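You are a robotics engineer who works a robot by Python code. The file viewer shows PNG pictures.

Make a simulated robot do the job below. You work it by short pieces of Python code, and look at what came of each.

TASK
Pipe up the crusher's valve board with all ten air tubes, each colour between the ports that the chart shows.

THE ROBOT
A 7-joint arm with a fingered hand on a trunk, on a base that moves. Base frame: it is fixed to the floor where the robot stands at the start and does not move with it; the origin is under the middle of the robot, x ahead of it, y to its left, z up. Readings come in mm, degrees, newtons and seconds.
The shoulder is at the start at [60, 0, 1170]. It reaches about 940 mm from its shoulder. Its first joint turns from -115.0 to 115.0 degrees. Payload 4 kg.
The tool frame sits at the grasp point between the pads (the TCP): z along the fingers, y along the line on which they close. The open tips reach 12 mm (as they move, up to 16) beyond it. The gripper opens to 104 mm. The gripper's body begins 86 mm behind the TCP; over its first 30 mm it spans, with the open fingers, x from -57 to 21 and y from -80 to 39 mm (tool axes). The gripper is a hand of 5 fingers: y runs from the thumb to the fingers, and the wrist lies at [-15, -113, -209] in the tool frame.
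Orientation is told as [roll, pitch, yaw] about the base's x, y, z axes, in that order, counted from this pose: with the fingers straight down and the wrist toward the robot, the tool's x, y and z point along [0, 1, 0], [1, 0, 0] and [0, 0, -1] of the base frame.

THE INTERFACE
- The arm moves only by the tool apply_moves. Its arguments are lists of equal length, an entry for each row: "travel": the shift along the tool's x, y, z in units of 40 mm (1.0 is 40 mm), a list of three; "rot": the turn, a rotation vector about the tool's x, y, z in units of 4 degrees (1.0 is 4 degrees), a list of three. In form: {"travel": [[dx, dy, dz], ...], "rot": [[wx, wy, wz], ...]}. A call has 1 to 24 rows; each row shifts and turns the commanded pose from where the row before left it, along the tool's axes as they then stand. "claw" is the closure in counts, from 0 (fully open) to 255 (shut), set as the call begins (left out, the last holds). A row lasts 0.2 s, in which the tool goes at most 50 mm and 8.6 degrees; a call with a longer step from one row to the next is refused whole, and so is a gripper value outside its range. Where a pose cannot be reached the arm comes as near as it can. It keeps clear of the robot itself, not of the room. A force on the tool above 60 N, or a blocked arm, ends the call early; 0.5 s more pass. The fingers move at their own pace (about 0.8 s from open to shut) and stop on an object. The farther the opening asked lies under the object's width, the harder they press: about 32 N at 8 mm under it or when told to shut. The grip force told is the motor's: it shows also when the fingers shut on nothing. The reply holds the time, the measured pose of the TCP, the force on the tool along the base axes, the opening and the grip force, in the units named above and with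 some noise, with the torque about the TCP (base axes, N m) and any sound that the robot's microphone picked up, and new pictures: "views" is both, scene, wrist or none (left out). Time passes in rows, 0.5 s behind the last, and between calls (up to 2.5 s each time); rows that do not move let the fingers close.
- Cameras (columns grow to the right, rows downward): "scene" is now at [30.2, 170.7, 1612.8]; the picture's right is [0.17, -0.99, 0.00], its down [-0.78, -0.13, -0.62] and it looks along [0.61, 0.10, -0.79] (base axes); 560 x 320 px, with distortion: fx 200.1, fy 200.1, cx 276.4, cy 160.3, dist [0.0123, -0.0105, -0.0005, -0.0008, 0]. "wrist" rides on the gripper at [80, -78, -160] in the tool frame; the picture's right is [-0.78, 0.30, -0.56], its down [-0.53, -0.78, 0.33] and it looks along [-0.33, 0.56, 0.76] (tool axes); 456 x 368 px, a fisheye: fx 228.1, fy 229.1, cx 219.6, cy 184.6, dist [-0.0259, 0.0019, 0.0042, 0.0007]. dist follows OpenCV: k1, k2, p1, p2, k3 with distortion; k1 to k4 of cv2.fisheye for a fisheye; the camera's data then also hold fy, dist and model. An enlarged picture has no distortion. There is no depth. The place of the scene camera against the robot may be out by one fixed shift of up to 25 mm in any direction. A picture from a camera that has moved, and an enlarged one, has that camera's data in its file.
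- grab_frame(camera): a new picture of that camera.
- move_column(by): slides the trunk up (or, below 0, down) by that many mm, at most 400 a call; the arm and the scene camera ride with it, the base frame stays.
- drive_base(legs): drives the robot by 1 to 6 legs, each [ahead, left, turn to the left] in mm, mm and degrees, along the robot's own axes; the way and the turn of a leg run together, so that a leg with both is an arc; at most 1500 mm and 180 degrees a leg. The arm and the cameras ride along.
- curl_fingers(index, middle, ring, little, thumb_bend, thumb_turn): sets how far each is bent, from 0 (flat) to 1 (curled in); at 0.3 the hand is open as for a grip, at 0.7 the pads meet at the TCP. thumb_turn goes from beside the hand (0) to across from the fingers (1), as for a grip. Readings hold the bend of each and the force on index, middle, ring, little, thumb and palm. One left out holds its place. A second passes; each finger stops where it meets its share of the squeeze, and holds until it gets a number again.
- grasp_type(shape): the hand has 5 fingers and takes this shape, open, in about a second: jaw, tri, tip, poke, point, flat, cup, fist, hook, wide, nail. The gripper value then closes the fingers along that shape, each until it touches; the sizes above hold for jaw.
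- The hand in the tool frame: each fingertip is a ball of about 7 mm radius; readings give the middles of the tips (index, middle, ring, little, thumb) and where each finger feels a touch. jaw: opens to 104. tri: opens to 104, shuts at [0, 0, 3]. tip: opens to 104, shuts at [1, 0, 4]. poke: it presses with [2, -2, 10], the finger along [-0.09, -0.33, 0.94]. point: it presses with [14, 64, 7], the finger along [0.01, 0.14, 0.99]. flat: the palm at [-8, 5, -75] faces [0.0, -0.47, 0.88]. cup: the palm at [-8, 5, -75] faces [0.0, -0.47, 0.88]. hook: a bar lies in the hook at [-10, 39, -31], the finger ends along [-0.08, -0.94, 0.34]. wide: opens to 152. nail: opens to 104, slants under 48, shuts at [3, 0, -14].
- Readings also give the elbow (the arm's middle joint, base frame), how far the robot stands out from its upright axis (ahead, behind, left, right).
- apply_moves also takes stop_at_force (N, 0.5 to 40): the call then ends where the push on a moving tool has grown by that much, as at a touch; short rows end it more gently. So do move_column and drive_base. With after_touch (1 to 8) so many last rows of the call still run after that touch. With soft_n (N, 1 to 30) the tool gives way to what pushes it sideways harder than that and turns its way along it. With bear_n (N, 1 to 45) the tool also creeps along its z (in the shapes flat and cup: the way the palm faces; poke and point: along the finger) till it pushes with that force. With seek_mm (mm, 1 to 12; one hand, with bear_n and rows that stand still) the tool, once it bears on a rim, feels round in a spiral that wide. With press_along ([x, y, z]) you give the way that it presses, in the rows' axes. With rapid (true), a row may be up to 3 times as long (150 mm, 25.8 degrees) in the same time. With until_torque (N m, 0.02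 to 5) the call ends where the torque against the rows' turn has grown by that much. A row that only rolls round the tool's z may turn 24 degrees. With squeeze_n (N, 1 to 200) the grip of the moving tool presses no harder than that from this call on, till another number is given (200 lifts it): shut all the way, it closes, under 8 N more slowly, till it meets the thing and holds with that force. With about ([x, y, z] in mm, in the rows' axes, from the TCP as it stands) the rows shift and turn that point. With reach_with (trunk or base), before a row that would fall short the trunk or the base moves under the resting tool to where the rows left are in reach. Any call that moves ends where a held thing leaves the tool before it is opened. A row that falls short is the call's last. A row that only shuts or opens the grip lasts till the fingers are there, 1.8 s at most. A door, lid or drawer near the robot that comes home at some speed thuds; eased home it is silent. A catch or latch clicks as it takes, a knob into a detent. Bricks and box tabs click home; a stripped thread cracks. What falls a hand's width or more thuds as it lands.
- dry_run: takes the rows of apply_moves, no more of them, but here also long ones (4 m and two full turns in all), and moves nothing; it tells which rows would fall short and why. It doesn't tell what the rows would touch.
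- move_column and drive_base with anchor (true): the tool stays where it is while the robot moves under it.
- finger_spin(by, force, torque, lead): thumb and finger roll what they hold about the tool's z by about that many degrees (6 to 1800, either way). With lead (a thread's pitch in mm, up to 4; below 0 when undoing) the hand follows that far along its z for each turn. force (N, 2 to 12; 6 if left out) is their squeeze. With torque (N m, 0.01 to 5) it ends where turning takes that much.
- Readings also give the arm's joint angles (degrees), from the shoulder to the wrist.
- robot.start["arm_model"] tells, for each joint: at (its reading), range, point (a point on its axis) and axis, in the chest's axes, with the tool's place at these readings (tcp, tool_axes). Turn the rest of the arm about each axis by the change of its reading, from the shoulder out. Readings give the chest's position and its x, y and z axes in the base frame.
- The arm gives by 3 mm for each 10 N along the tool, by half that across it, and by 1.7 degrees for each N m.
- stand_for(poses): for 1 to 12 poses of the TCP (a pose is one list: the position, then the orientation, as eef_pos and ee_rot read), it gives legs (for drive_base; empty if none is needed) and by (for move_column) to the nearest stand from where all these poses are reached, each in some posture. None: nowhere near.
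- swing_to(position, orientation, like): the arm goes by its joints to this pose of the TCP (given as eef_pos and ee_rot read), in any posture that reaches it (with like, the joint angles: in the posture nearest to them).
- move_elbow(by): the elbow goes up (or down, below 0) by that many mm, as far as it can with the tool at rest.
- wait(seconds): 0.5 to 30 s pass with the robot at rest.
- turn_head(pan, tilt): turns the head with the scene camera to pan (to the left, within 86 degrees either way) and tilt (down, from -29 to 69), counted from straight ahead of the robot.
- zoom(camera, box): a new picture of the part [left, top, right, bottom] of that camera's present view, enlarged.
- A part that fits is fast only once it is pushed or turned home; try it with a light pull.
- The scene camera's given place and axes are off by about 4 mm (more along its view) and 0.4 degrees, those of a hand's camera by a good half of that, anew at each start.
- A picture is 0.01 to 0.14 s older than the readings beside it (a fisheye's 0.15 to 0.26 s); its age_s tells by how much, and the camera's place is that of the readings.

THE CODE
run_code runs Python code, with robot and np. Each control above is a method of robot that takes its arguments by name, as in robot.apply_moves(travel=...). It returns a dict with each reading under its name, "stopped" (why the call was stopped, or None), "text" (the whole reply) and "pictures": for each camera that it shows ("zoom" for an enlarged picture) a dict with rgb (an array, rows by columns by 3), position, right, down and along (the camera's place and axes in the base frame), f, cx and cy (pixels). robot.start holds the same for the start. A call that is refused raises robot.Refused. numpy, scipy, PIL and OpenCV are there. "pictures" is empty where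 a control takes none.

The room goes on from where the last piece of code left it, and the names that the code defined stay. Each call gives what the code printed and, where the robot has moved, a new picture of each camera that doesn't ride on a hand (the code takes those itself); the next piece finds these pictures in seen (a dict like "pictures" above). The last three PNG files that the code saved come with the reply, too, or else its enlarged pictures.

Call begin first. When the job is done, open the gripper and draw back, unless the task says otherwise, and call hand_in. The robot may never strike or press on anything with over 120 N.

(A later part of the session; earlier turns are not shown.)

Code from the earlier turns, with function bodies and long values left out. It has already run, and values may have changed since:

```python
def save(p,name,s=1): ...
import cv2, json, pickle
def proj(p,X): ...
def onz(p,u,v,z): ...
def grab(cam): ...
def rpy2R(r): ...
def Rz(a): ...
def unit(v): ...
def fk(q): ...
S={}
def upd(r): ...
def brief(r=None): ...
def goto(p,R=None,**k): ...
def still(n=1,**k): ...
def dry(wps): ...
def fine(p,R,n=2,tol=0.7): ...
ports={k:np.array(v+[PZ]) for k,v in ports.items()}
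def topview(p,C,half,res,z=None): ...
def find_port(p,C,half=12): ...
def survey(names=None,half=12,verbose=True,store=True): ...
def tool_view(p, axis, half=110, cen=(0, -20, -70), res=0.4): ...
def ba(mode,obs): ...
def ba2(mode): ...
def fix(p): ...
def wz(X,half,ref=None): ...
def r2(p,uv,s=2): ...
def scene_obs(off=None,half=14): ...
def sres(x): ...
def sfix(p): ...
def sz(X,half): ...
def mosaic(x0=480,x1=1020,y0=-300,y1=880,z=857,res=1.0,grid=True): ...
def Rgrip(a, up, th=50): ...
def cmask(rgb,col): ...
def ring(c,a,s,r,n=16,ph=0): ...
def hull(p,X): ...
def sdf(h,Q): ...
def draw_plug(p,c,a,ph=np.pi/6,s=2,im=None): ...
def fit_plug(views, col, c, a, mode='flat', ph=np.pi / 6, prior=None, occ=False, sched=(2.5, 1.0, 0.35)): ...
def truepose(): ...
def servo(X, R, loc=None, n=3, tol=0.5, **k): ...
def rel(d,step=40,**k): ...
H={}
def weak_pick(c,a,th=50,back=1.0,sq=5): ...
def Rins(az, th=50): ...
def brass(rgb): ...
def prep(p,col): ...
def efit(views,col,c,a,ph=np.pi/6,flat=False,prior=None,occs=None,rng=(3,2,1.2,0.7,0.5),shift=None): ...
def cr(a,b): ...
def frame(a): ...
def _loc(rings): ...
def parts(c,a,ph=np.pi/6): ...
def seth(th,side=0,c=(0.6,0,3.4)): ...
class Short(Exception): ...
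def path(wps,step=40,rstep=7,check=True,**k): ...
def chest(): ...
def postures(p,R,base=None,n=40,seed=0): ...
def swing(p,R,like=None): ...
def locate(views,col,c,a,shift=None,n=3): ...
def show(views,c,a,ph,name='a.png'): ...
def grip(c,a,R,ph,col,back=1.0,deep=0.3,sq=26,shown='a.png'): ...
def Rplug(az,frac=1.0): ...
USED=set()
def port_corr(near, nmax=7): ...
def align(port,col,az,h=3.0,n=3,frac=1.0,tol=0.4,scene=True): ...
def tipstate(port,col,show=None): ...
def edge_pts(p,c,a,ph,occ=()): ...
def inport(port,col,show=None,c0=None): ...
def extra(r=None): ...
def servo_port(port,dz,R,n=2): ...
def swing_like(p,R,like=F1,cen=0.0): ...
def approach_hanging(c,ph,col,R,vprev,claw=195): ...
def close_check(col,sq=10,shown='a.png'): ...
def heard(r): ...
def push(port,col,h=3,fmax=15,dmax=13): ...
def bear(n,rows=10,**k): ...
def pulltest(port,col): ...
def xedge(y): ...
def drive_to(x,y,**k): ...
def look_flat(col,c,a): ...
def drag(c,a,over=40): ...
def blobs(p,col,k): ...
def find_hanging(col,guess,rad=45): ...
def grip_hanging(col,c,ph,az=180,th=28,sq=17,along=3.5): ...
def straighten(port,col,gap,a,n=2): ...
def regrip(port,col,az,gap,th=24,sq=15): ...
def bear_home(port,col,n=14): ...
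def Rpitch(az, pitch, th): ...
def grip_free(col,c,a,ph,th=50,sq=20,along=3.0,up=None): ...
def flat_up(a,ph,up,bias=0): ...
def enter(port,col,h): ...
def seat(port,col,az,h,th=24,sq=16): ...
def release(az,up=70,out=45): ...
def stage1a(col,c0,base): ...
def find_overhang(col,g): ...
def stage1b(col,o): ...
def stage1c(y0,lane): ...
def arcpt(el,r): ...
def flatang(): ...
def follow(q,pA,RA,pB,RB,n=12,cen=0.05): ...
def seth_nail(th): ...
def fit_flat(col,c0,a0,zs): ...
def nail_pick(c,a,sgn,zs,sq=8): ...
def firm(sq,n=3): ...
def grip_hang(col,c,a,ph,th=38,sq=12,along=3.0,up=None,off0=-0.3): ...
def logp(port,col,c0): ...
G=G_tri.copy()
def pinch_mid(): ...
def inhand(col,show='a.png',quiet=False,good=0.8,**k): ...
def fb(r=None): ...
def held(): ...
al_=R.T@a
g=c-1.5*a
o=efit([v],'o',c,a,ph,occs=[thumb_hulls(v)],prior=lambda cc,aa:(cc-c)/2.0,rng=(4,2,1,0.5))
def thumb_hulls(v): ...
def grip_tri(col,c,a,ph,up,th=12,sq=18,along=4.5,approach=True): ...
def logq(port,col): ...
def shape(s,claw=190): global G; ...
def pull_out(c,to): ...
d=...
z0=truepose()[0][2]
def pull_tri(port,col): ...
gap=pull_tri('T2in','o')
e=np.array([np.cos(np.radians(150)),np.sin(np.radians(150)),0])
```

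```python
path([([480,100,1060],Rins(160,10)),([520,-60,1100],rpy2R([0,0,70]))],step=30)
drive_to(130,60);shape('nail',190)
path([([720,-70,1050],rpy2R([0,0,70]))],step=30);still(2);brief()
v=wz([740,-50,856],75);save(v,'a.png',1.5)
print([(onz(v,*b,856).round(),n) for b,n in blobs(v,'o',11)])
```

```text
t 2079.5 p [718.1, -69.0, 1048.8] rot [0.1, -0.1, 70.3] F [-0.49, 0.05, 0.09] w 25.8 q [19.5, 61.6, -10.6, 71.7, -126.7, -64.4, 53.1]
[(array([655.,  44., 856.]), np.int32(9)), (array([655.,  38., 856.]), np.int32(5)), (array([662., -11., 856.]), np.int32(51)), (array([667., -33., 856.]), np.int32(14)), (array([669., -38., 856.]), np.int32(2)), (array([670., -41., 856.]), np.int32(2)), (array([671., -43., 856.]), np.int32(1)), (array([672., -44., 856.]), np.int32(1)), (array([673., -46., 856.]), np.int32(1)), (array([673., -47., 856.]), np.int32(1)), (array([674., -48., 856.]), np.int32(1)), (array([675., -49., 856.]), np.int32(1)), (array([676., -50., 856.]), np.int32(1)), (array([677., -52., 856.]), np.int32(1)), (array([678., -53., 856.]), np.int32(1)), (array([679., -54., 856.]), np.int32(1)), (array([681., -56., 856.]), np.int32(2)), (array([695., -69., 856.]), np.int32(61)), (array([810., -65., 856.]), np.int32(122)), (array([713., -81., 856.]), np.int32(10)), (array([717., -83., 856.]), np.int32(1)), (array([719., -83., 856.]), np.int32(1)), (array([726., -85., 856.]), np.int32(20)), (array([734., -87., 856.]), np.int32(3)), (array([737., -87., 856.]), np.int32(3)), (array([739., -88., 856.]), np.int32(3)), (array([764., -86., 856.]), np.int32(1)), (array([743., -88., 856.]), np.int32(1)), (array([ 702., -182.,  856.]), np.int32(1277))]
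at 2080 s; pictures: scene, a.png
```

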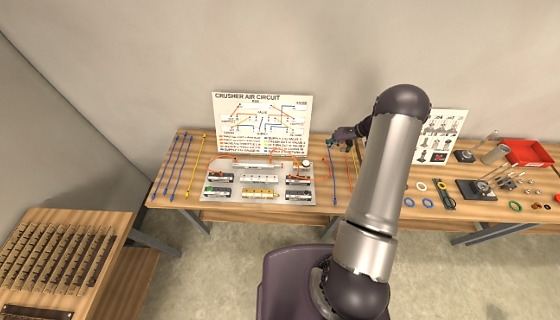

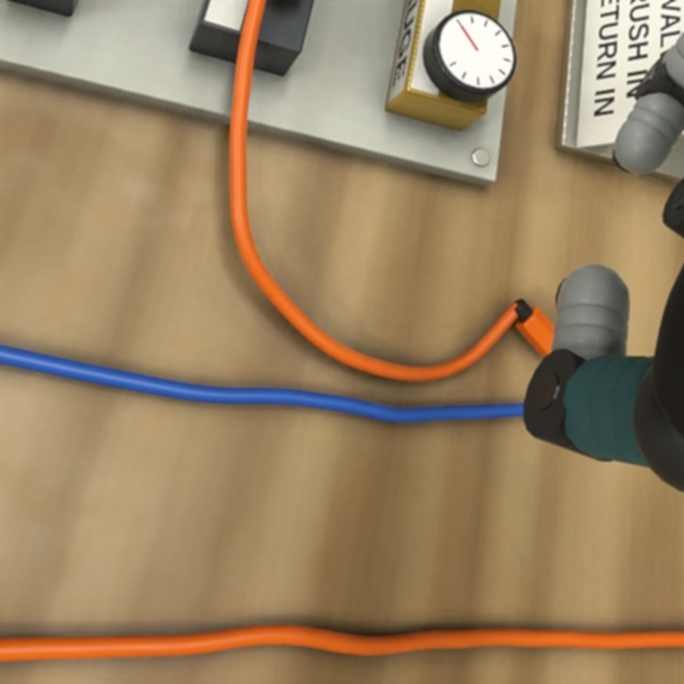

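```python
c0=np.array([812,-68,856.]);a0=unit([0.75,-0.65,0])
def Rflat(a,sgn):
    x=sgn*unit(np.array(a)*[1,1,0]);z=np.array([0,0,-1.]);return np.stack([x,np.cross(z,x),z],1)
path([(c0+[0,0,100]+20*a0,Rflat(a0,-1))],step=25);still(2)
c,a,q=fit_flat('o',c0,a0,850);assert q>0.6
path([(c+[0,0,45],Rflat(a,-1))],step=15)
ok=nail_pick(c,a,-1,850);print(ok);brief()
```

```text
flat plug [811.27 -66.21 856.  ] [ 0.79 -0.62 -0.  ] [0.7467197179794312]
[1.61 0.84 6.19] [0.51, -0.1, -0.15]
  w 23.7 gf 0.1 tips [2.4, 19.4, -14.1]  [2.2, -19.4, -13.5] ff 0.3 0.0 0.0 F [-0.04, -0.33, 1.7]
[0.45 0.38 1.17]
  w 6.6 gf 4.7 tips [2.8, 8.5, -13.2]  [3.1, -14.6, -14.0] ff 7.7 0.0 7.5 F [-0.72, -0.55, 2.7]
  w 6.3 gf 5.2 tips [2.8, 8.5, -13.2]  [3.1, -14.6, -14.0] ff 6.5 0.0 5.8 F [-0.6, -1.3, -0.6]
  w 5.6 gf 8.0 tips [5.1, 8.9, -12.9]  [3.7, -12.9, -13.7] ff 8.3 0.1 8.3 F [-0.09, -0.08, -0.07]
True
t 2094.1 p [815.0, -67.4, 857.8] rot [0.2, 0.1, 52.1] F [-0.09, -0.08, -0.07] w 5.6 q [18.0, 95.9, -11.6, 35.1, -116.9, -52.7, 70.2]
at 2094 s; pictures: scene, c.png, a.png
```

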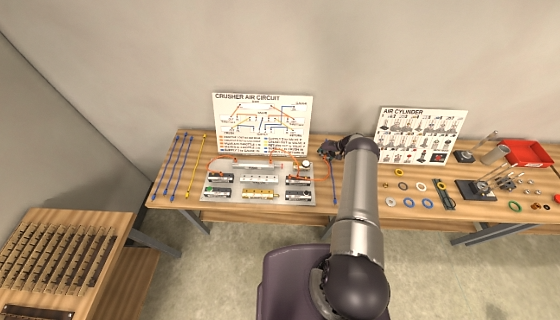

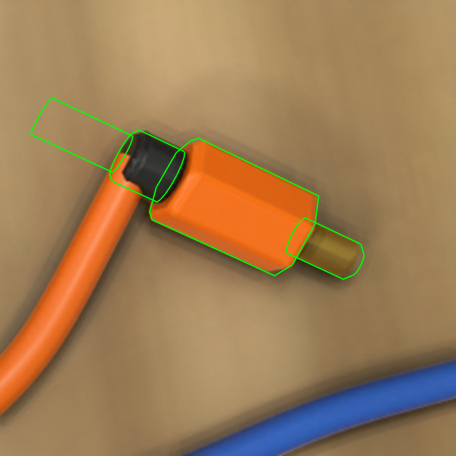

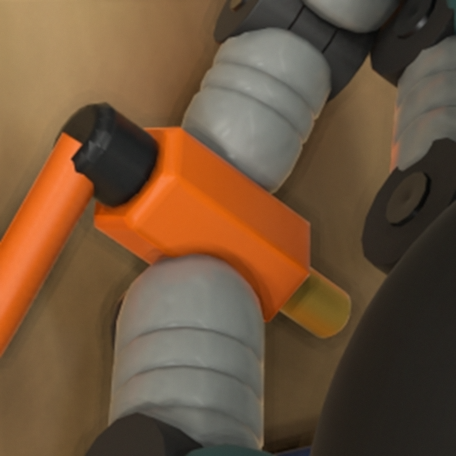

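```python
def W(p,R): return (np.array(p,float)-R@G,R)
path([W([805,-80,960],S['R']),W([690,-120,1020],S['R'])],step=10);fb();assert held()
upd(robot.drive_base(legs=[[-90,60,0]],anchor=True));brief()
wps=[W([570,-50,1090],rpy2R([0,0,10])),W([480,135,1110],rpy2R([0,0,-40])),W([475,300,1040],rpy2R([10,0,-70])),W([470,360,930],rpy2R([30,0,-80])),W([464,370,838],rpy2R([45,0,-85]))]
print(dry(wps[:2]).split('\n')[0]);print(dry(wps).split('\n')[0])
q=np.array(S['r']['joint angles']);cp=chest()[0];pp,RR=S['p']-cp,S['R']
for i,(p,R) in enumerate(wps):
    b=cp if i<2 else np.array([30,430,cp[2]])
    q,m=follow(q,pp,RR,p-b,R,cen=0.05);pp,RR=p-b,R;print(q.round(),round(m,1))
```

```text
w 5.0 gf 7.5 tips [4.4, 7.2, -13.2]  [3.9, -14.0, -13.7] ff 8.0 0.0 8.1 F [0.3, -0.3, -0.4]
t 2102.0 p [691.9, -121.7, 1005.6] rot [-0.2, -0.2, 51.5] F [-0.1, 0.9, -0.5] w 4.9 q [26.2, 78.0, -16.3, 46.1, -119.4, -65.6, 67.9]
every row is in reach
would fall short: row 16 (row 16: the arm would meet the robot's body; short by 23.0 mm and 4.0 degrees; another posture of the arm reaches the last pose; with reach_with the robot looks for a place from which the rows are in reach)
[  2.  49. -34. 106. -79. -42.  61.] 0.0
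[-61.  44. -52. 130.   4.   1.  59.] 0.0
[-26.  54. -36. 126.  23. -13.  58.] 0.0
[-20.  75. -12. 121.  43. -46.  71.] 0.0
[-20.  97.  -6. 105.  49. -64.  84.] 0.0
at 2102 s; pictures: scene
```

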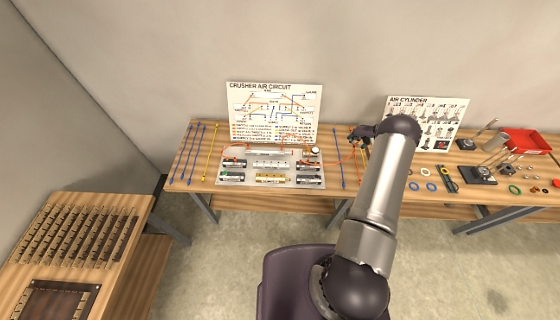

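```python
path(wps[:2],step=12,rstep=5);fb();assert held()
cp=chest()[0];upd(robot.drive_base(legs=[[float(30-cp[0]),float(400-cp[1]),0]],anchor=True));brief()
print(dry(wps[2:]).split('\n')[0])
path(wps[2:],step=10,rstep=4);still(2);fb();brief()
save(grab('wrist'),'w.png',1.5);save(sz([580,260,880],45),'a.png',1.6)
```

```text
w 5.1 gf 7.7 tips [4.9, 7.8, -13.6]  [2.9, -14.1, -13.8] ff 8.6 0.1 8.6 F [0.1, 0.0, -0.2]
t 2116.5 p [478.6, 134.4, 1096.2] rot [0.0, -0.1, -40.1] F [-0.2, 0.0, 0.5] w 5.1 q [19.9, 36.3, -18.0, 118.2, -27.1, -11.5, 37.3]
every row is in reach
  w 5.0 gf 7.7 tips [4.9, 7.8, -13.6]  [2.9, -13.6, -15.1] ff 7.5 0.1 8.9 F [0.6, -0.86, 1.01]
t 2126.9 p [473.0, 369.3, 826.0] rot [45.0, -0.1, -85.2] F [0.6, -0.86, 1.01] w 5.0 q [-32.6, 96.5, -10.6, 105.6, 56.3, -55.0, 89.0]
at 2127 s; pictures: scene, w.png, a.png
```

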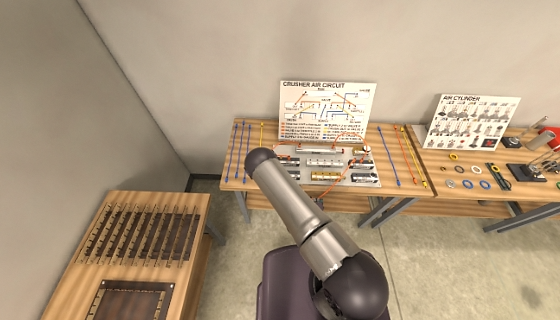

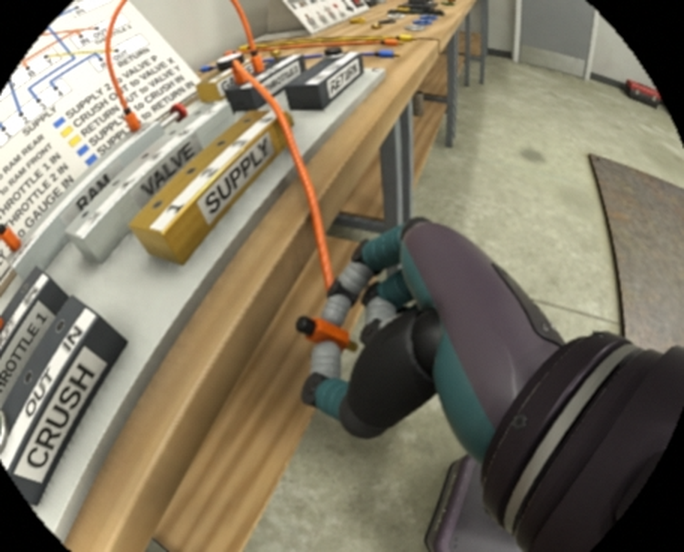

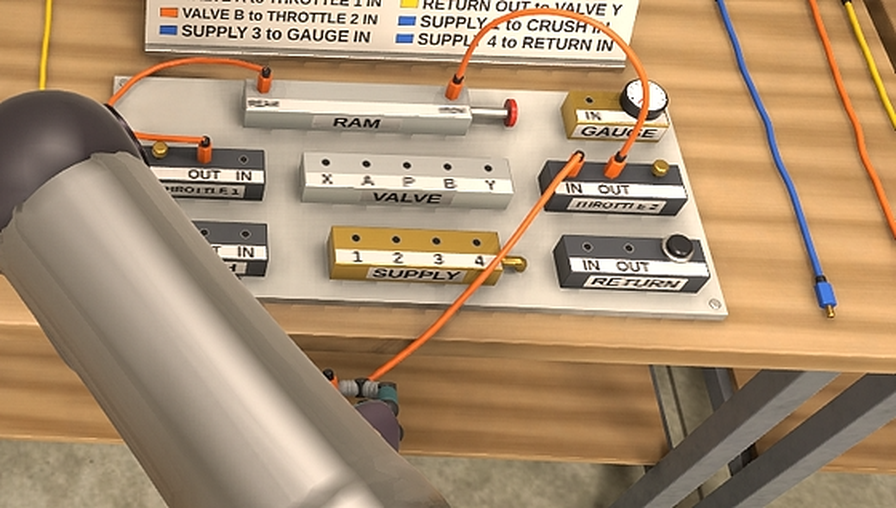

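```python
path([(S['p']+[5,-25,-25],S['R'])],step=8);still(4,claw=180);path([(S['p']+[-50,0,10],S['R']),([420,370,1000],rpy2R([20,0,-80])),([440,330,1080],rpy2R([10,0,-70]))],step=20)
drive_to(10,310);shape('tri',185)
swing_like([470,250,1080],Rins(180,32))
path([([420,230,930],Rins(180,32))],step=30);upd(robot.wait(seconds=2));brief()
c,a,ph,v=find_hanging('o',[490,290,760],70);print(xedge(c[1])-c[0]);save(sz([560,260,850],45),'a.png',1.5)
```

```text
t 2148.4 p [422.1, 232.1, 930.0] rot [-31.9, -0.2, 90.1] F [-0.05, 0.11, -0.07] w 28.8 q [43.8, 67.6, 7.0, 113.5, -96.1, -40.8, -46.2]
plug c [477.58 178.56 689.77] a [ 0.02  0.   -1.  ] q [0.87 0.71] shift [-0.    0.   -0.58  0.08]
27.681309933848752
at 2148 s; pictures: scene, c.png, a.png
```

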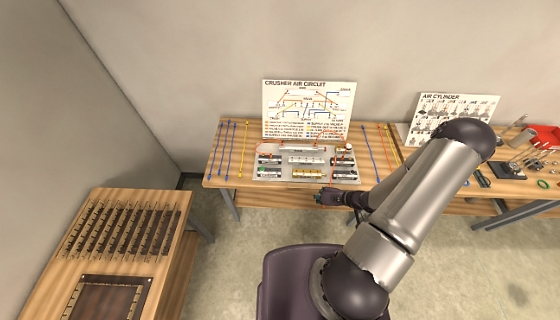

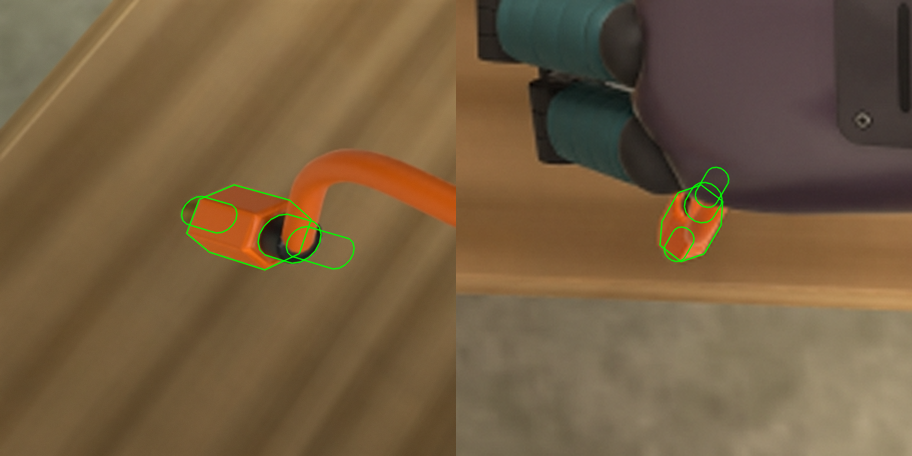

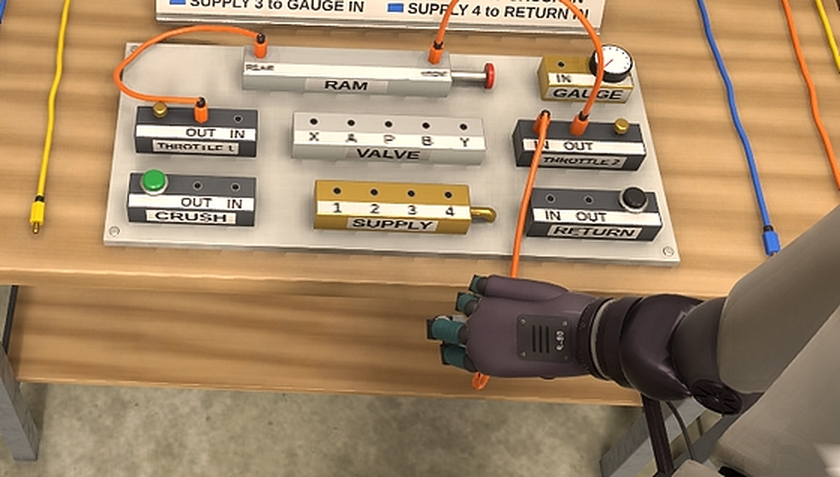

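```python
path([([400,190,930],Rins(180,35))],step=30)
upd(robot.drive_base(legs=[[-5,-100,0]],anchor=True));upd(robot.move_column(by=-150));
path([([410,125,780],Rins(180,40))],step=30);upd(robot.wait(seconds=1));brief()
c,a,ph,v=find_hanging('o',c,30);save(wz(c+[0,0,50],70),'a.png',1.2)
ok=grip_tri('o',c,a,ph,[-1,0.0,0],th=42,sq=12,along=5);print(ok)
for i in range(2): upd(robot.wait(seconds=4));fb();inhand('o','c.png',good=0.6)
```

```text
t 2156.6 p [410.1, 126.0, 778.3] rot [-39.9, 0.2, 90.2] F [0.11, 0.2, -0.13] w 28.8 q [50.0, 70.8, 8.1, 115.0, -92.1, -44.0, -61.2]
plug c [478.31 178.47 687.97] a [-0.  0. -1.] q [0.93 0.91] shift [-0.    0.   -0.23 -0.2 ]
  open: err [ 0.48 -0.11 -0.76] moved [-0.06  0.12 -0.1 ] [0.012739098630845547] [0.44, 0.2, -0.06]
PLUG NOT WHERE EXPECTED
False
  w 28.8 gf 0.1 tips [9.0, 22.6, 3.8] [-9.2, 21.4, 4.0] [-0.5, -21.4, 3.0] ff 0.0 0.0 0.1 F [-0.1, 0.03, 0.13]
inhand c [-0.18  1.58  3.69] theta 9.0 side -5.3 along 0.2 off -0.0 world a [ 0.54 -0.09 -0.84] q 0.01
  w 28.8 gf 0.1 tips [9.0, 22.6, 3.8] [-9.2, 21.4, 4.0] [-0.5, -21.4, 3.0] ff 0.1 0.0 0.1 F [0.12, 0.06, 0.02]
inhand c [-0.2   1.59  3.55] theta 9.0 side -5.0 along 0.1 off 0.0 world a [ 0.54 -0.08 -0.84] q 0.01
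at 2171 s; pictures: scene, a.png, b.png, c.png
```

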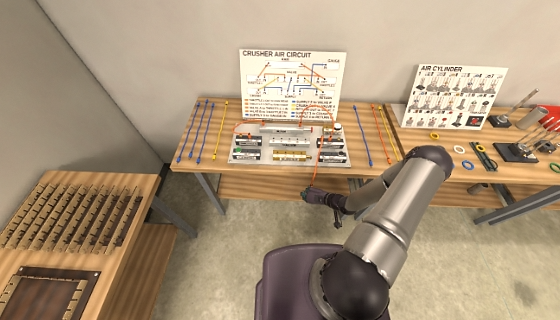

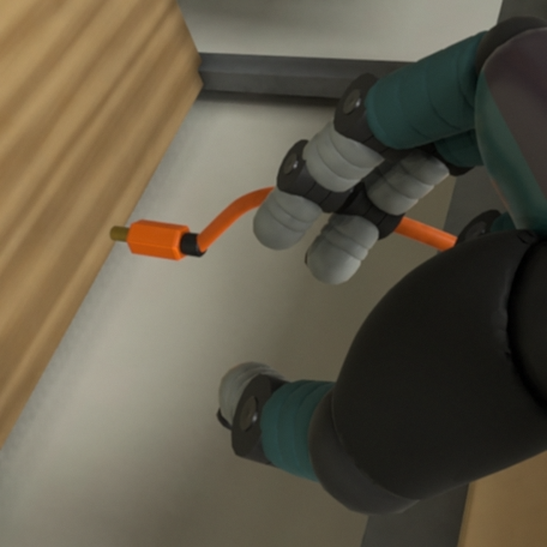

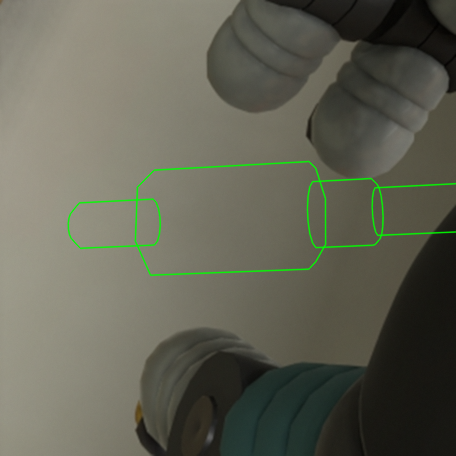

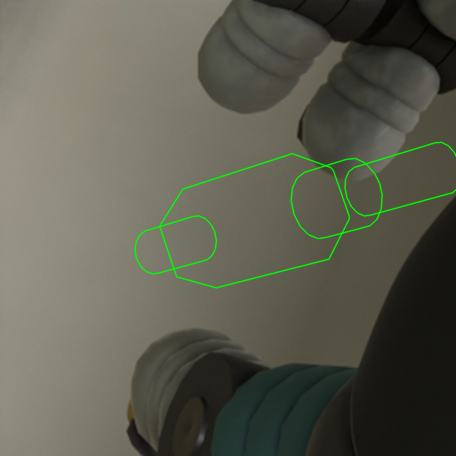

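```python
FIB=np.array([[np.sqrt(1-z*z)*np.cos(i*2.39996),np.sqrt(1-z*z)*np.sin(i*2.39996),z] for i,z in enumerate(np.linspace(-0.998,0.998,500))])
def trace(views,col,start,a0,n=12,step=8,beam=40):
    D=[]
    for v in views:
        prep(v,col);m=(v['_m']['sleeve']>0.5).astype(np.uint8);k=v['f']/((start-v['position'])@v['along'])
        D.append((np.minimum(cv2.distanceTransform(m,cv2.DIST_L2,3)/k,3)-np.minimum(cv2.distanceTransform(1-m,cv2.DIST_L2,3)/k,2.5)).astype(np.float32))
    B=[(0.,[np.array(start,float)],unit(a0))]
    for i in range(n):
        N=[]
        for sc,pts,t in B:
            cs=FIB@t;dirs=FIB[cs>(-0.7 if i==0 else 0.75)];Q=pts[-1]+step*dirs;s=sc-(0.3 if i==0 else 9)*(1-dirs@t)
            for v,d in zip(views,D):
                uv=proj(v,Q);ok=(uv[:,0]>0)&(uv[:,0]<d.shape[1]-1)&(uv[:,1]>0)&(uv[:,1]<d.shape[0]-1);val=np.zeros(len(Q));val[ok]=d[uv[ok,1].round().astype(int),uv[ok,0].round().astype(int)];s=s+val
            if i<3: s=s-10*(((Q-start)@unit(a0)<-2)&(np.linalg.norm(np.cross(Q-start,unit(a0)),axis=1)<7))
            for j in np.argsort(-s)[:8]: N.append((s[j],pts+[Q[j]],dirs[j]))
        N.sort(key=lambda x:-x[0]);B=N[:beam]
    return np.array(B[0][1])
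def showtrace(views,T,name='a.png'):
    ims=[]
    for v in views:
        im=v['rgb'].copy();cv2.polylines(im,[proj(v,T).round().astype(np.int32)],False,(0,255,0),1);ims.append(cv2.resize(im,(int(im.shape[1]*456/im.shape[0]),456)))
    save(np.hstack(ims),name)
path([(S['p']+[-60,-10,10],S['R']),([400,90,790],Rins(180,40))],step=12);upd(robot.wait(seconds=2))
c,a,ph,v=find_hanging('o',c,40)
vs=[wz(c+[0,0,55],75),sz(c+[0,0,55],18)];T=trace(vs,'o',c-19*a,-a);print((T-c).round());showtrace(vs,T)
```

```text
plug c [483.1  177.74 686.82] a [-0. -0. -1.] q [0.94 0.84] shift [ 0.    0.   -0.47  0.71]
[[  0.   0.  19.]
 [ -6.   3.  23.]
 [-11.   5.  29.]
 [-17.   6.  35.]
 [-22.   8.  41.]
 [-26.   8.  47.]
 [-28.  10.  55.]
 [-28.  12.  63.]
 [-29.  14.  70.]
 [-30.  15.  78.]
 [-31.  15.  86.]
 [-32.  15.  94.]
 [-34.  16. 102.]]
at 2177 s; pictures: scene, c.png, a.png
```

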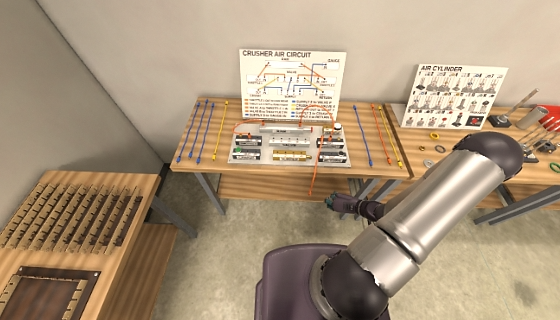

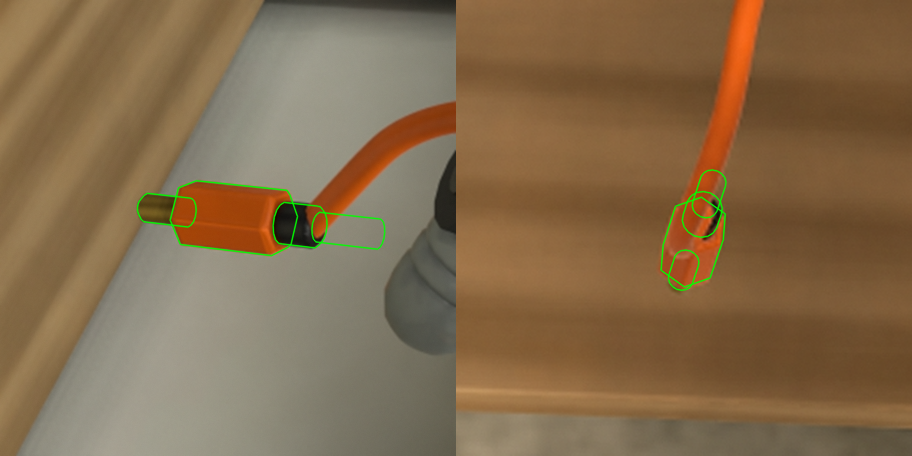

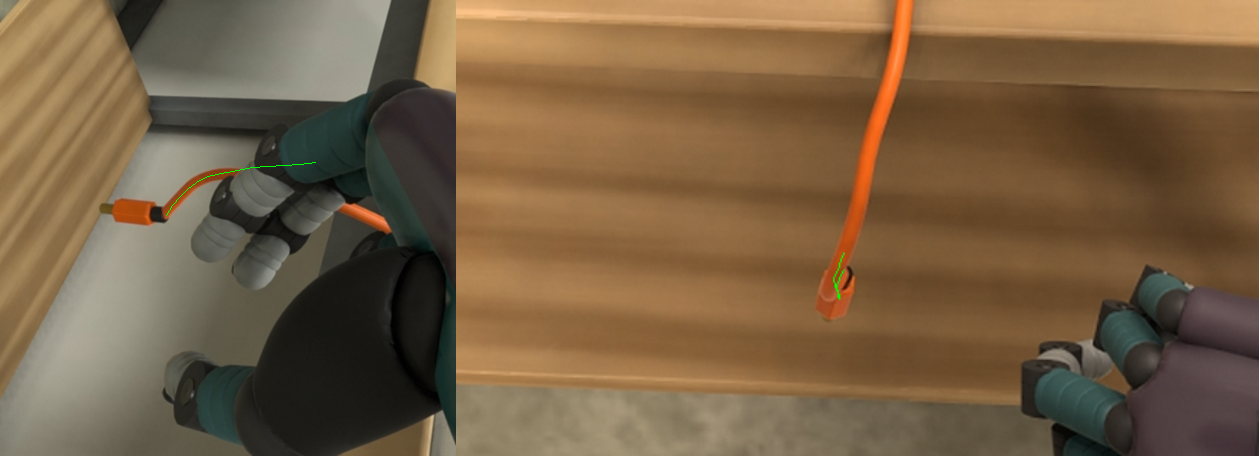

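```python
azv=lambda az:np.array([np.cos(np.radians(az)),np.sin(np.radians(az)),0])
R=Rins(118,52);wps=[([400,170,770],Rins(150,48)),W(c+60*azv(118)+[0,0,12],R)];print(dry(wps).split('\n')[0])
path(wps,step=25,claw=175);still(2);brief()
c,a,ph,v=find_hanging('o',c,25)
al_=R.T@a;d=R@unit(cr(al_,(0,1,0)));g=c-5*a
servo(g-20*d,R,n=1,step=8);print(servo(g,R,step=4)-g,S['r']['mean force'])
v=wz(c,32);o=efit([v],'o',c,a,ph,occs=[thumb_hulls(v)],prior=lambda cc,aa:(cc-c)/2.5,rng=(4,2,1,0.5));print(R.T@(o[0]-c),o[3]);show([v],*o[:3],name='b.png');save(wz(c+[0,0,30],75),'a.png',1.2)
```

```text
every row is in reach
t 2180.8 p [451.2, 235.3, 699.3] rot [-51.8, 0.0, 28.2] F [0.31, 0.02, -0.07] w 32.3 q [29.8, 111.4, 36.6, 107.5, -3.2, -94.3, -107.0]
Traceback (most recent call last):
  File "code206", line 4, in <module>
    c,a,ph,v=find_hanging('o',c,25)
             ~~~~~~~~~~~~^^^^^^^^^^
  File "code89", line 17, in find_hanging
    save(np.hstack([v['rgb'],cv2.resize(s_['rgb'],(803,456))]),'a.png');raise Exception('not found %s'%(best,))
                                                                        ^^^^^^^^^^^^^^^^^^^^^^^^^^^^^^^^^^^^^^^
Exception: not found None
at 2181 s; pictures: scene, a.png
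```

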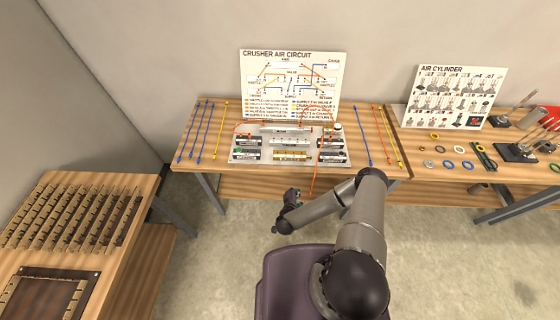

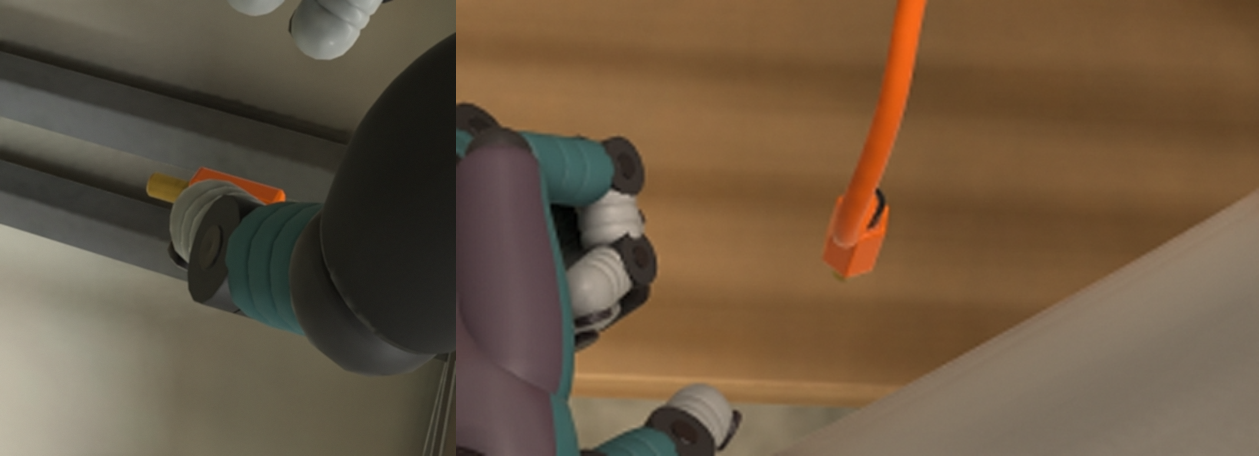

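```python
al_=R.T@a;d=R@unit(cr(al_,(0,1,0)));g=c-5*a
servo(g-20*d,R,n=1,step=8);print(servo(g,R,step=4)-g,S['r']['mean force'])
v=wz(c,32);o=efit([v],'o',c,a,ph,occs=[thumb_hulls(v)],prior=lambda cc,aa:(cc-c)/2.5,rng=(4,2,1,0.5));print(R.T@(o[0]-c),o[3]);show([v],*o[:3],name='b.png');save(sz(c+[0,0,30],14),'a.png',1.4)
```

```text
[ 1.93 -0.29  0.67] [-0.08, -0.07, -0.29]
[-0.02 -1.17 -1.43] [0.9712486267089844]
at 2187 s; pictures: scene, b.png, a.png
```

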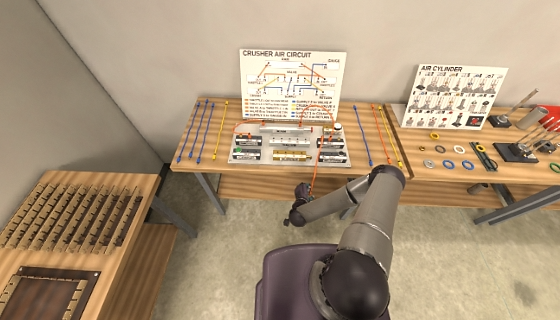

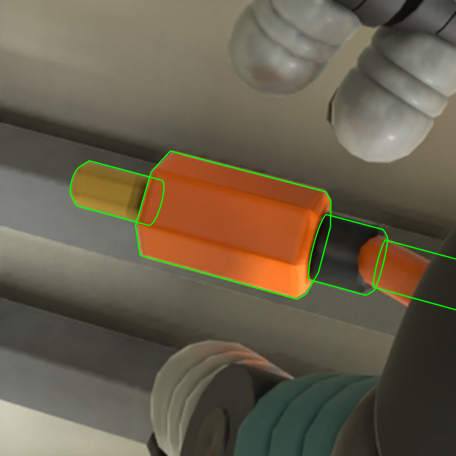

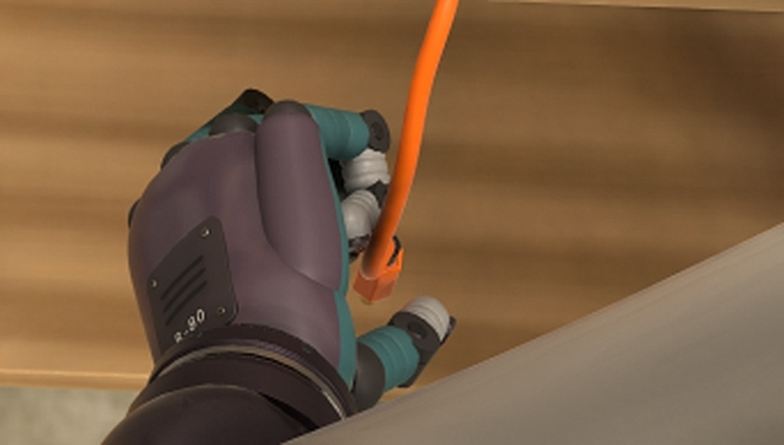

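```python
servo(o[0]-5*a,R,step=4,n=2)
H.update(c=G+5*al_,a=al_,ph=o[2])
r=still(7,claw=255,squeeze_n=12);fb();inhand('o','c.png')
for i in range(2): upd(robot.wait(seconds=4));fb();inhand('o','b.png')
```

```text
w 3.6 gf 8.9 tips [9.6, 8.7, 4.9] [-8.9, 10.0, 2.5] [-1.2, -11.2, 2.7] ff 5.4 4.0 9.9 F [0.19, -0.03, 0.23]
inhand c [ 3.97 -0.56  7.37] theta 41.4 side -8.0 along 5.9 off -0.3 world a [-0.04 -0.23 -0.97] q 0.84
  w 3.4 gf 8.3 tips [9.6, 8.7, 4.9] [-9.2, 9.9, 4.0] [-1.2, -11.2, 2.7] ff 5.6 4.2 9.2 F [-0.03, -0.04, 0.14]
inhand c [ 4.06 -0.3   7.78] theta 42.2 side -9.0 along 6.0 off -0.3 world a [-0.06 -0.23 -0.97] q 0.89
  w 3.4 gf 8.3 tips [9.6, 8.7, 4.9] [-9.2, 9.9, 4.0] [-1.2, -11.2, 2.7] ff 5.5 4.2 9.2 F [0.02, -0.07, -0.08]
inhand c [ 4.07 -0.34  7.73] theta 42.2 side -9.0 along 6.0 off -0.4 world a [-0.06 -0.23 -0.97] q 0.88
at 2200 s; pictures: scene, c.png, b.png
```

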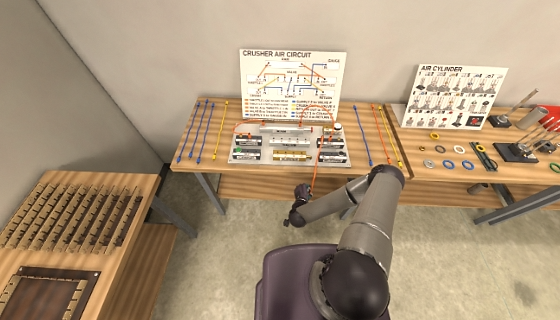

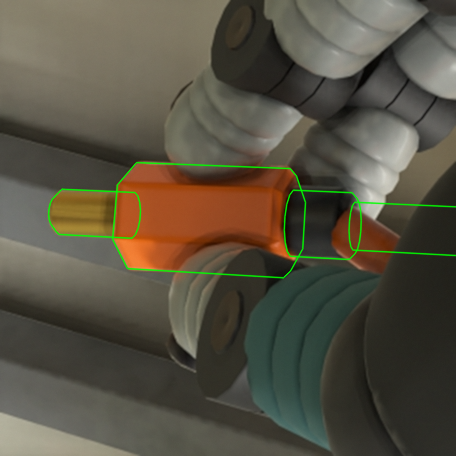

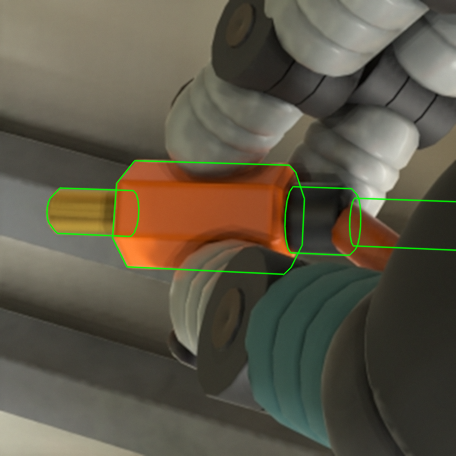

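```python
path([W([455,185,740],R),W([430,190,860],Rins(140,45))],step=10,rstep=3);fb();assert held()
upd(robot.move_column(by=150));fb()
R7=Rins(165,42)
upd(robot.drive_base(legs=[[40,50,0]],anchor=True))
path([W([540,215,1130],R7),W([640,240,1190],R7),W([690,250,1170],R7)],step=10,rstep=3);still(2);fb();brief()
save(grab('wrist'),'w.png',1.5);save(sz([680,190,1020],45),'a.png',1.6)
```

```text
w 3.4 gf 8.7 tips [9.6, 8.7, 4.9] [-9.2, 9.9, 4.0] [-1.2, -11.2, 2.7] ff 5.6 4.3 8.9 F [-0.8, -0.8, -0.7]
  w 3.4 gf 8.2 tips [9.6, 8.7, 4.9] [-9.2, 9.9, 4.0] [-1.2, -11.2, 2.7] ff 5.6 4.0 9.0 F [0.1, 0.3, 0.2]
  w 3.4 gf 7.8 tips [9.6, 8.7, 4.9] [-9.2, 9.9, 4.0] [-1.2, -11.2, 2.7] ff 5.5 4.3 8.9 F [0.07, 0.34, -0.12]
t 2217.0 p [687.1, 251.7, 1174.0] rot [-42.1, 0.0, 74.9] F [0.07, 0.34, -0.12] w 3.4 q [52.6, 56.7, 60.8, 102.0, -42.1, 5.7, -73.6]
at 2217 s; pictures: scene, w.png, a.png
```

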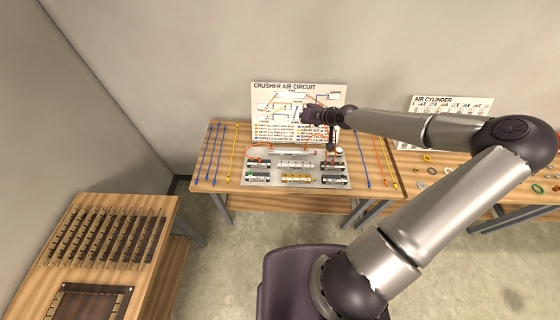

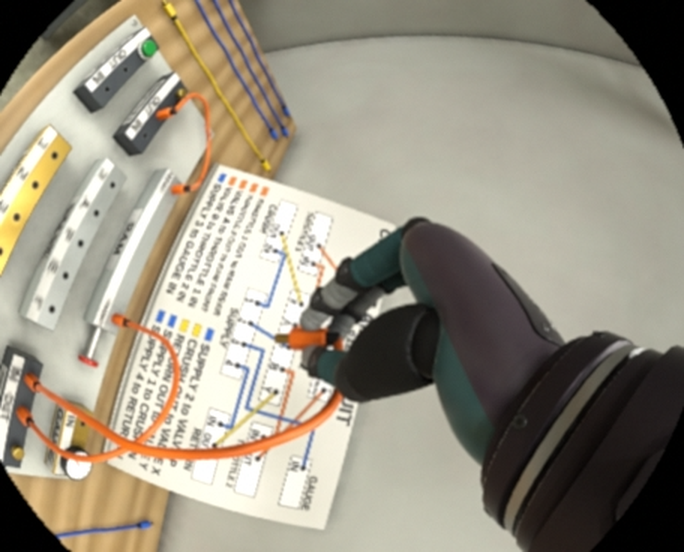

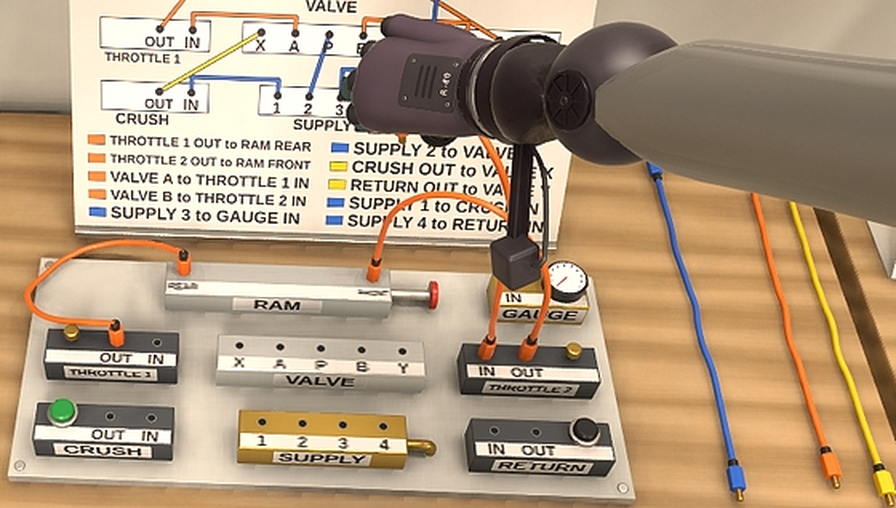

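```python
P=ports['B']
path([W([680,275,1060],R7),W([672,268,980],R7),W(P+[0,0,52],R7)],step=8,rstep=3);still(2);fb();brief()
save(grab('wrist'),'w.png',1.5);save(sz([680,190,980],45),'a.png',1.6);inhand('o','b.png')
```

```text
w 3.4 gf 8.0 tips [9.6, 8.7, 4.9] [-9.2, 9.9, 4.0] [-1.2, -11.2, 2.7] ff 5.5 4.2 8.8 F [-0.37, -0.06, -0.24]
t 2224.8 p [663.7, 248.7, 946.1] rot [-42.0, 0.0, 75.0] F [-0.37, -0.06, -0.24] w 3.4 q [41.9, 80.2, 38.6, 95.6, -49.0, -17.3, -80.8]
inhand c [3.86 0.05 8.29] theta 40.7 side -9.8 along 6.2 off -0.0 world a [-0.02 -0.17 -0.99] q 0.83
at 2225 s; pictures: scene, w.png, a.png, b.png
```

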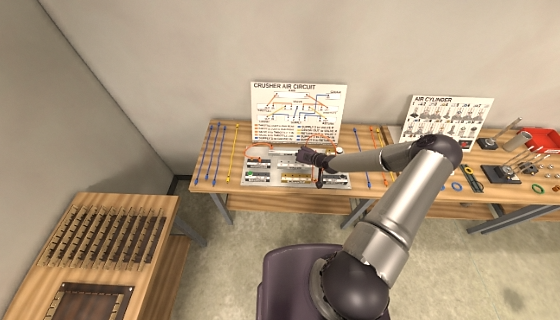

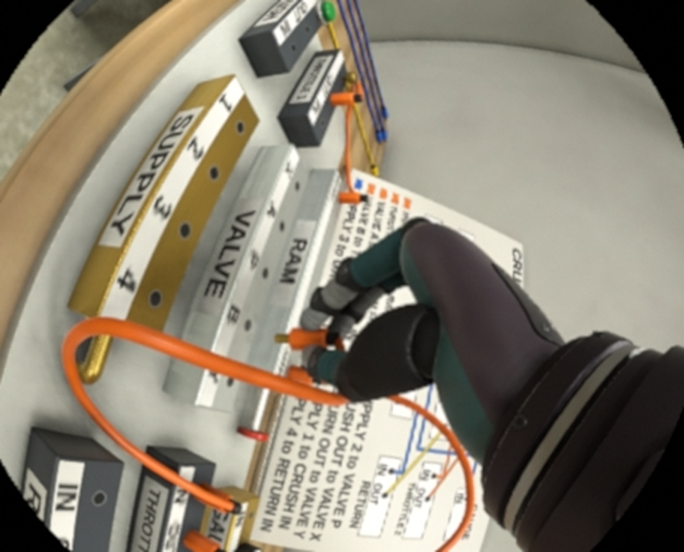

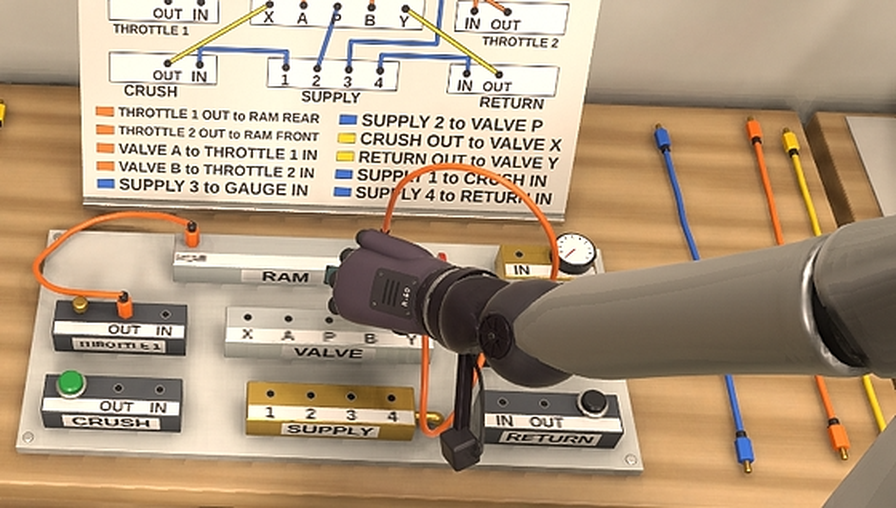

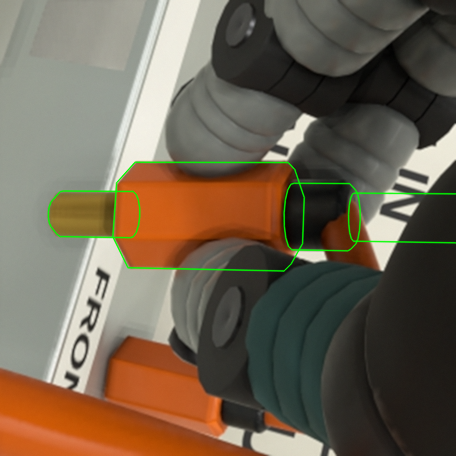

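```python
def align2(port,col,az,h=10.0,n=3):
    P=ports[port]
    for i in range(n+1):
        c,a=inhand(col,None,quiet=True,good=0.65);f,ks=port_corr(P);tip=f(c+22*a);e=P+[0,0,h]-tip;tilt=np.degrees(np.arccos(-a[2]))
        print('tip-port',tip-P,'tilt %.1f th %.1f side %.1f along %.1f q %.2f'%(tilt,H['th'],H['side'],H['along'],H['q']),len(ks),'F',S['r'].get('mean force'))
        if H['q']<0.5: save(H['im'],'a.png');raise Exception('poor fit')
        if i==n or (np.linalg.norm(e[:2])<1.2 and abs(e[2])<3 and tilt<2):break
        R=Rplug(az);tl=H['c']+22*H['a'];dp=(c+22*a+e-R@tl)-S['tp']
        r=goto(S['p']+dp,R@S['tR'].T@S['R'],step=6,rstep=3);still(2)
    im0=H['im'];tl=H['c']+22*H['a'];H['tl']=tl
    for i in range(4):
        p,R=truepose();f,ks=port_corr(P);e=P+[0,0,2.5]-f(p+R@tl)
        if i==3 or (np.linalg.norm(e[:2])<0.5 and abs(e[2])<1.3):break
        if i>0 and np.linalg.norm(e)<1.5: e=e*0.8
        goto(S['p']+e,S['R'],step=4);still(2)
    print('final tip-port',np.array([0,0,2.5])-e,len(ks))
    v=wz(P+[0,0,10],26);im=draw_plug(v,v['p']+v['R']@H['c'],v['R']@H['a'],H['ph'],s=1);save(np.hstack([im0,im]),'a.png');return 2.5-e[2]
def tipz(port):
    p,R=truepose();return (p+R@H['tl'])[2]-ports[port][2]
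def enter2(port,col,h):
    F0=np.array(S['r']['mean force']);H['F0']=F0;z0=truepose()[0][2]
    rel([0,0,-(h+0.5)],step=2)
    for i in range(8):
        r=still(2);F=np.array(r['mean force'])-F0;dep=z0-truepose()[0][2]-h
        print('  depth %.1f'%dep,F)
        if heard(r): print('SNAP');break
        lat=np.linalg.norm(F[:2])
        if F[2]>4.0 and lat<0.9:break
        if F[2]>9:break
        d=np.clip(F[:2]*0.45,-1,1) if lat>0.7 else np.zeros(2)
        rel([d[0],d[1],-1.8 if F[2]<4 else 0],step=2)
    gap,a=inport(port,col,'b.png',c0=22-max(0,dep));fb();return gap,a
def push2(port,col,fmax=19,n=9):
    sn=False;F0=H['F0'];d=np.zeros(2)
    for i in range(n):
        r=rel([d[0],d[1],-2.2],step=3);F=np.array(r['contact_force'])-F0;sn=bool(heard(r));print('  push',F,heard(r))
        if sn or F[2]>fmax or not held():break
        d=np.clip(F[:2]*0.25,-0.7,0.7)*(np.abs(F[:2])>1.2)
    r=still(2);sn=sn or bool(heard(r));gap,a=inport(port,col,'c.png',c0=11.5 if sn else 16);fb();return sn,gap
h=align2('B','o',165);gap,a=enter2('B','o',h)
```

```text
tip-port [-1.38 -4.61 22.8 ] tilt 9.9 th 40.7 side -9.8 along 6.2 q 0.83 7 F [-0.37, -0.06, -0.24]
tip-port [-0.97 -0.7   9.31] tilt 0.8 th 41.2 side -10.5 along 6.1 q 0.82 7 F [-0.1, -0.1, 0.22]
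final tip-port [ 0.18 -0.36  2.01] 7
  depth -0.7 [ 0.07 -0.44 -0.07]
  depth 0.4 [-0.2  -0.36  0.7 ]
  depth 2.0 [0.58 0.59 2.34]
  depth 2.7 [0.72 0.4  4.76]
  gap 7.5 a [ 0.05 -0.04 -1.  ] q 0.82 F [0.97, 0.79, 4.91] G-axis [-0.23 -0.77  6.09] []
  w 2.7 gf 11.6 tips [9.6, 9.5, 4.6] [-7.7, 11.0, 4.1] [-0.7, -10.0, 2.9] ff 6.7 8.2 12.2 F [0.97, 0.79, 4.91]
at 2235 s; pictures: scene, a.png, b.png
```

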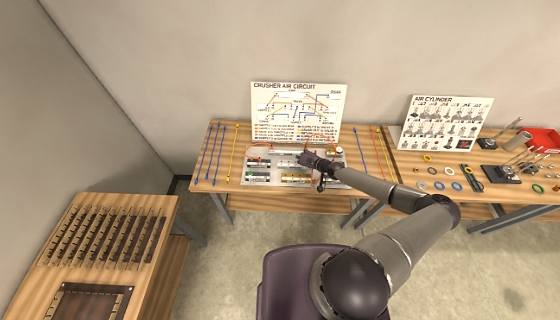

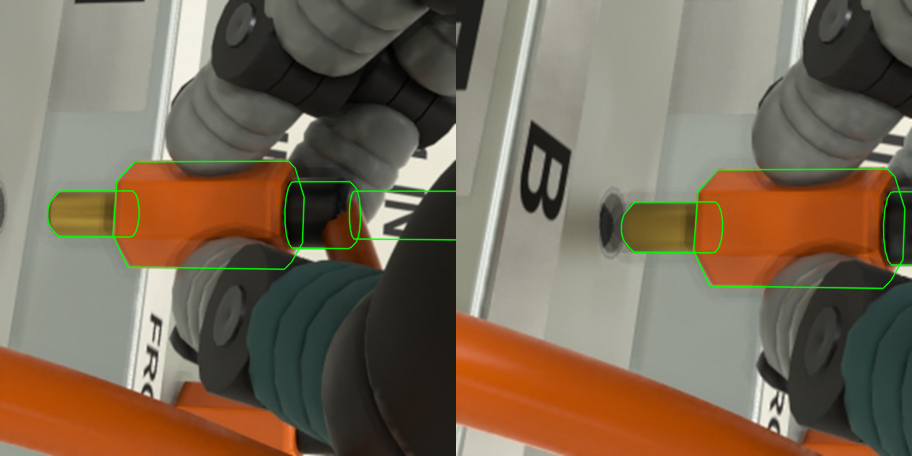

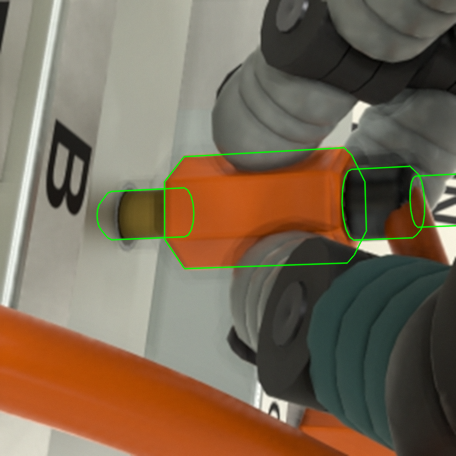

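```python
rel([0.8,-0.3,0],step=1);sn,gap=push2('B','o');print(sn,gap)
```

```text
push [0.55 0.01 5.65] []
  push [0.15 0.01 7.75] []
  push [-0.25  1.51 10.35] []
  push [-1.25  0.91 12.65] []
  push [-0.35  1.21 10.25] ['heard: snap']
  gap 0.2 a [-0.05 -0.07 -1.  ] q 0.69 F [0.26, 0.15, 10.39] G-axis [-0.96 -0.95  5.56] []
  w 2.7 gf 11.5 tips [9.6, 9.5, 4.6] [-7.7, 11.0, 4.1] [-1.8, -9.9, 2.5] ff 7.3 10.4 13.2 F [0.26, 0.15, 10.39]
True 0.1695992954975054
at 2239 s; pictures: scene, c.png
```

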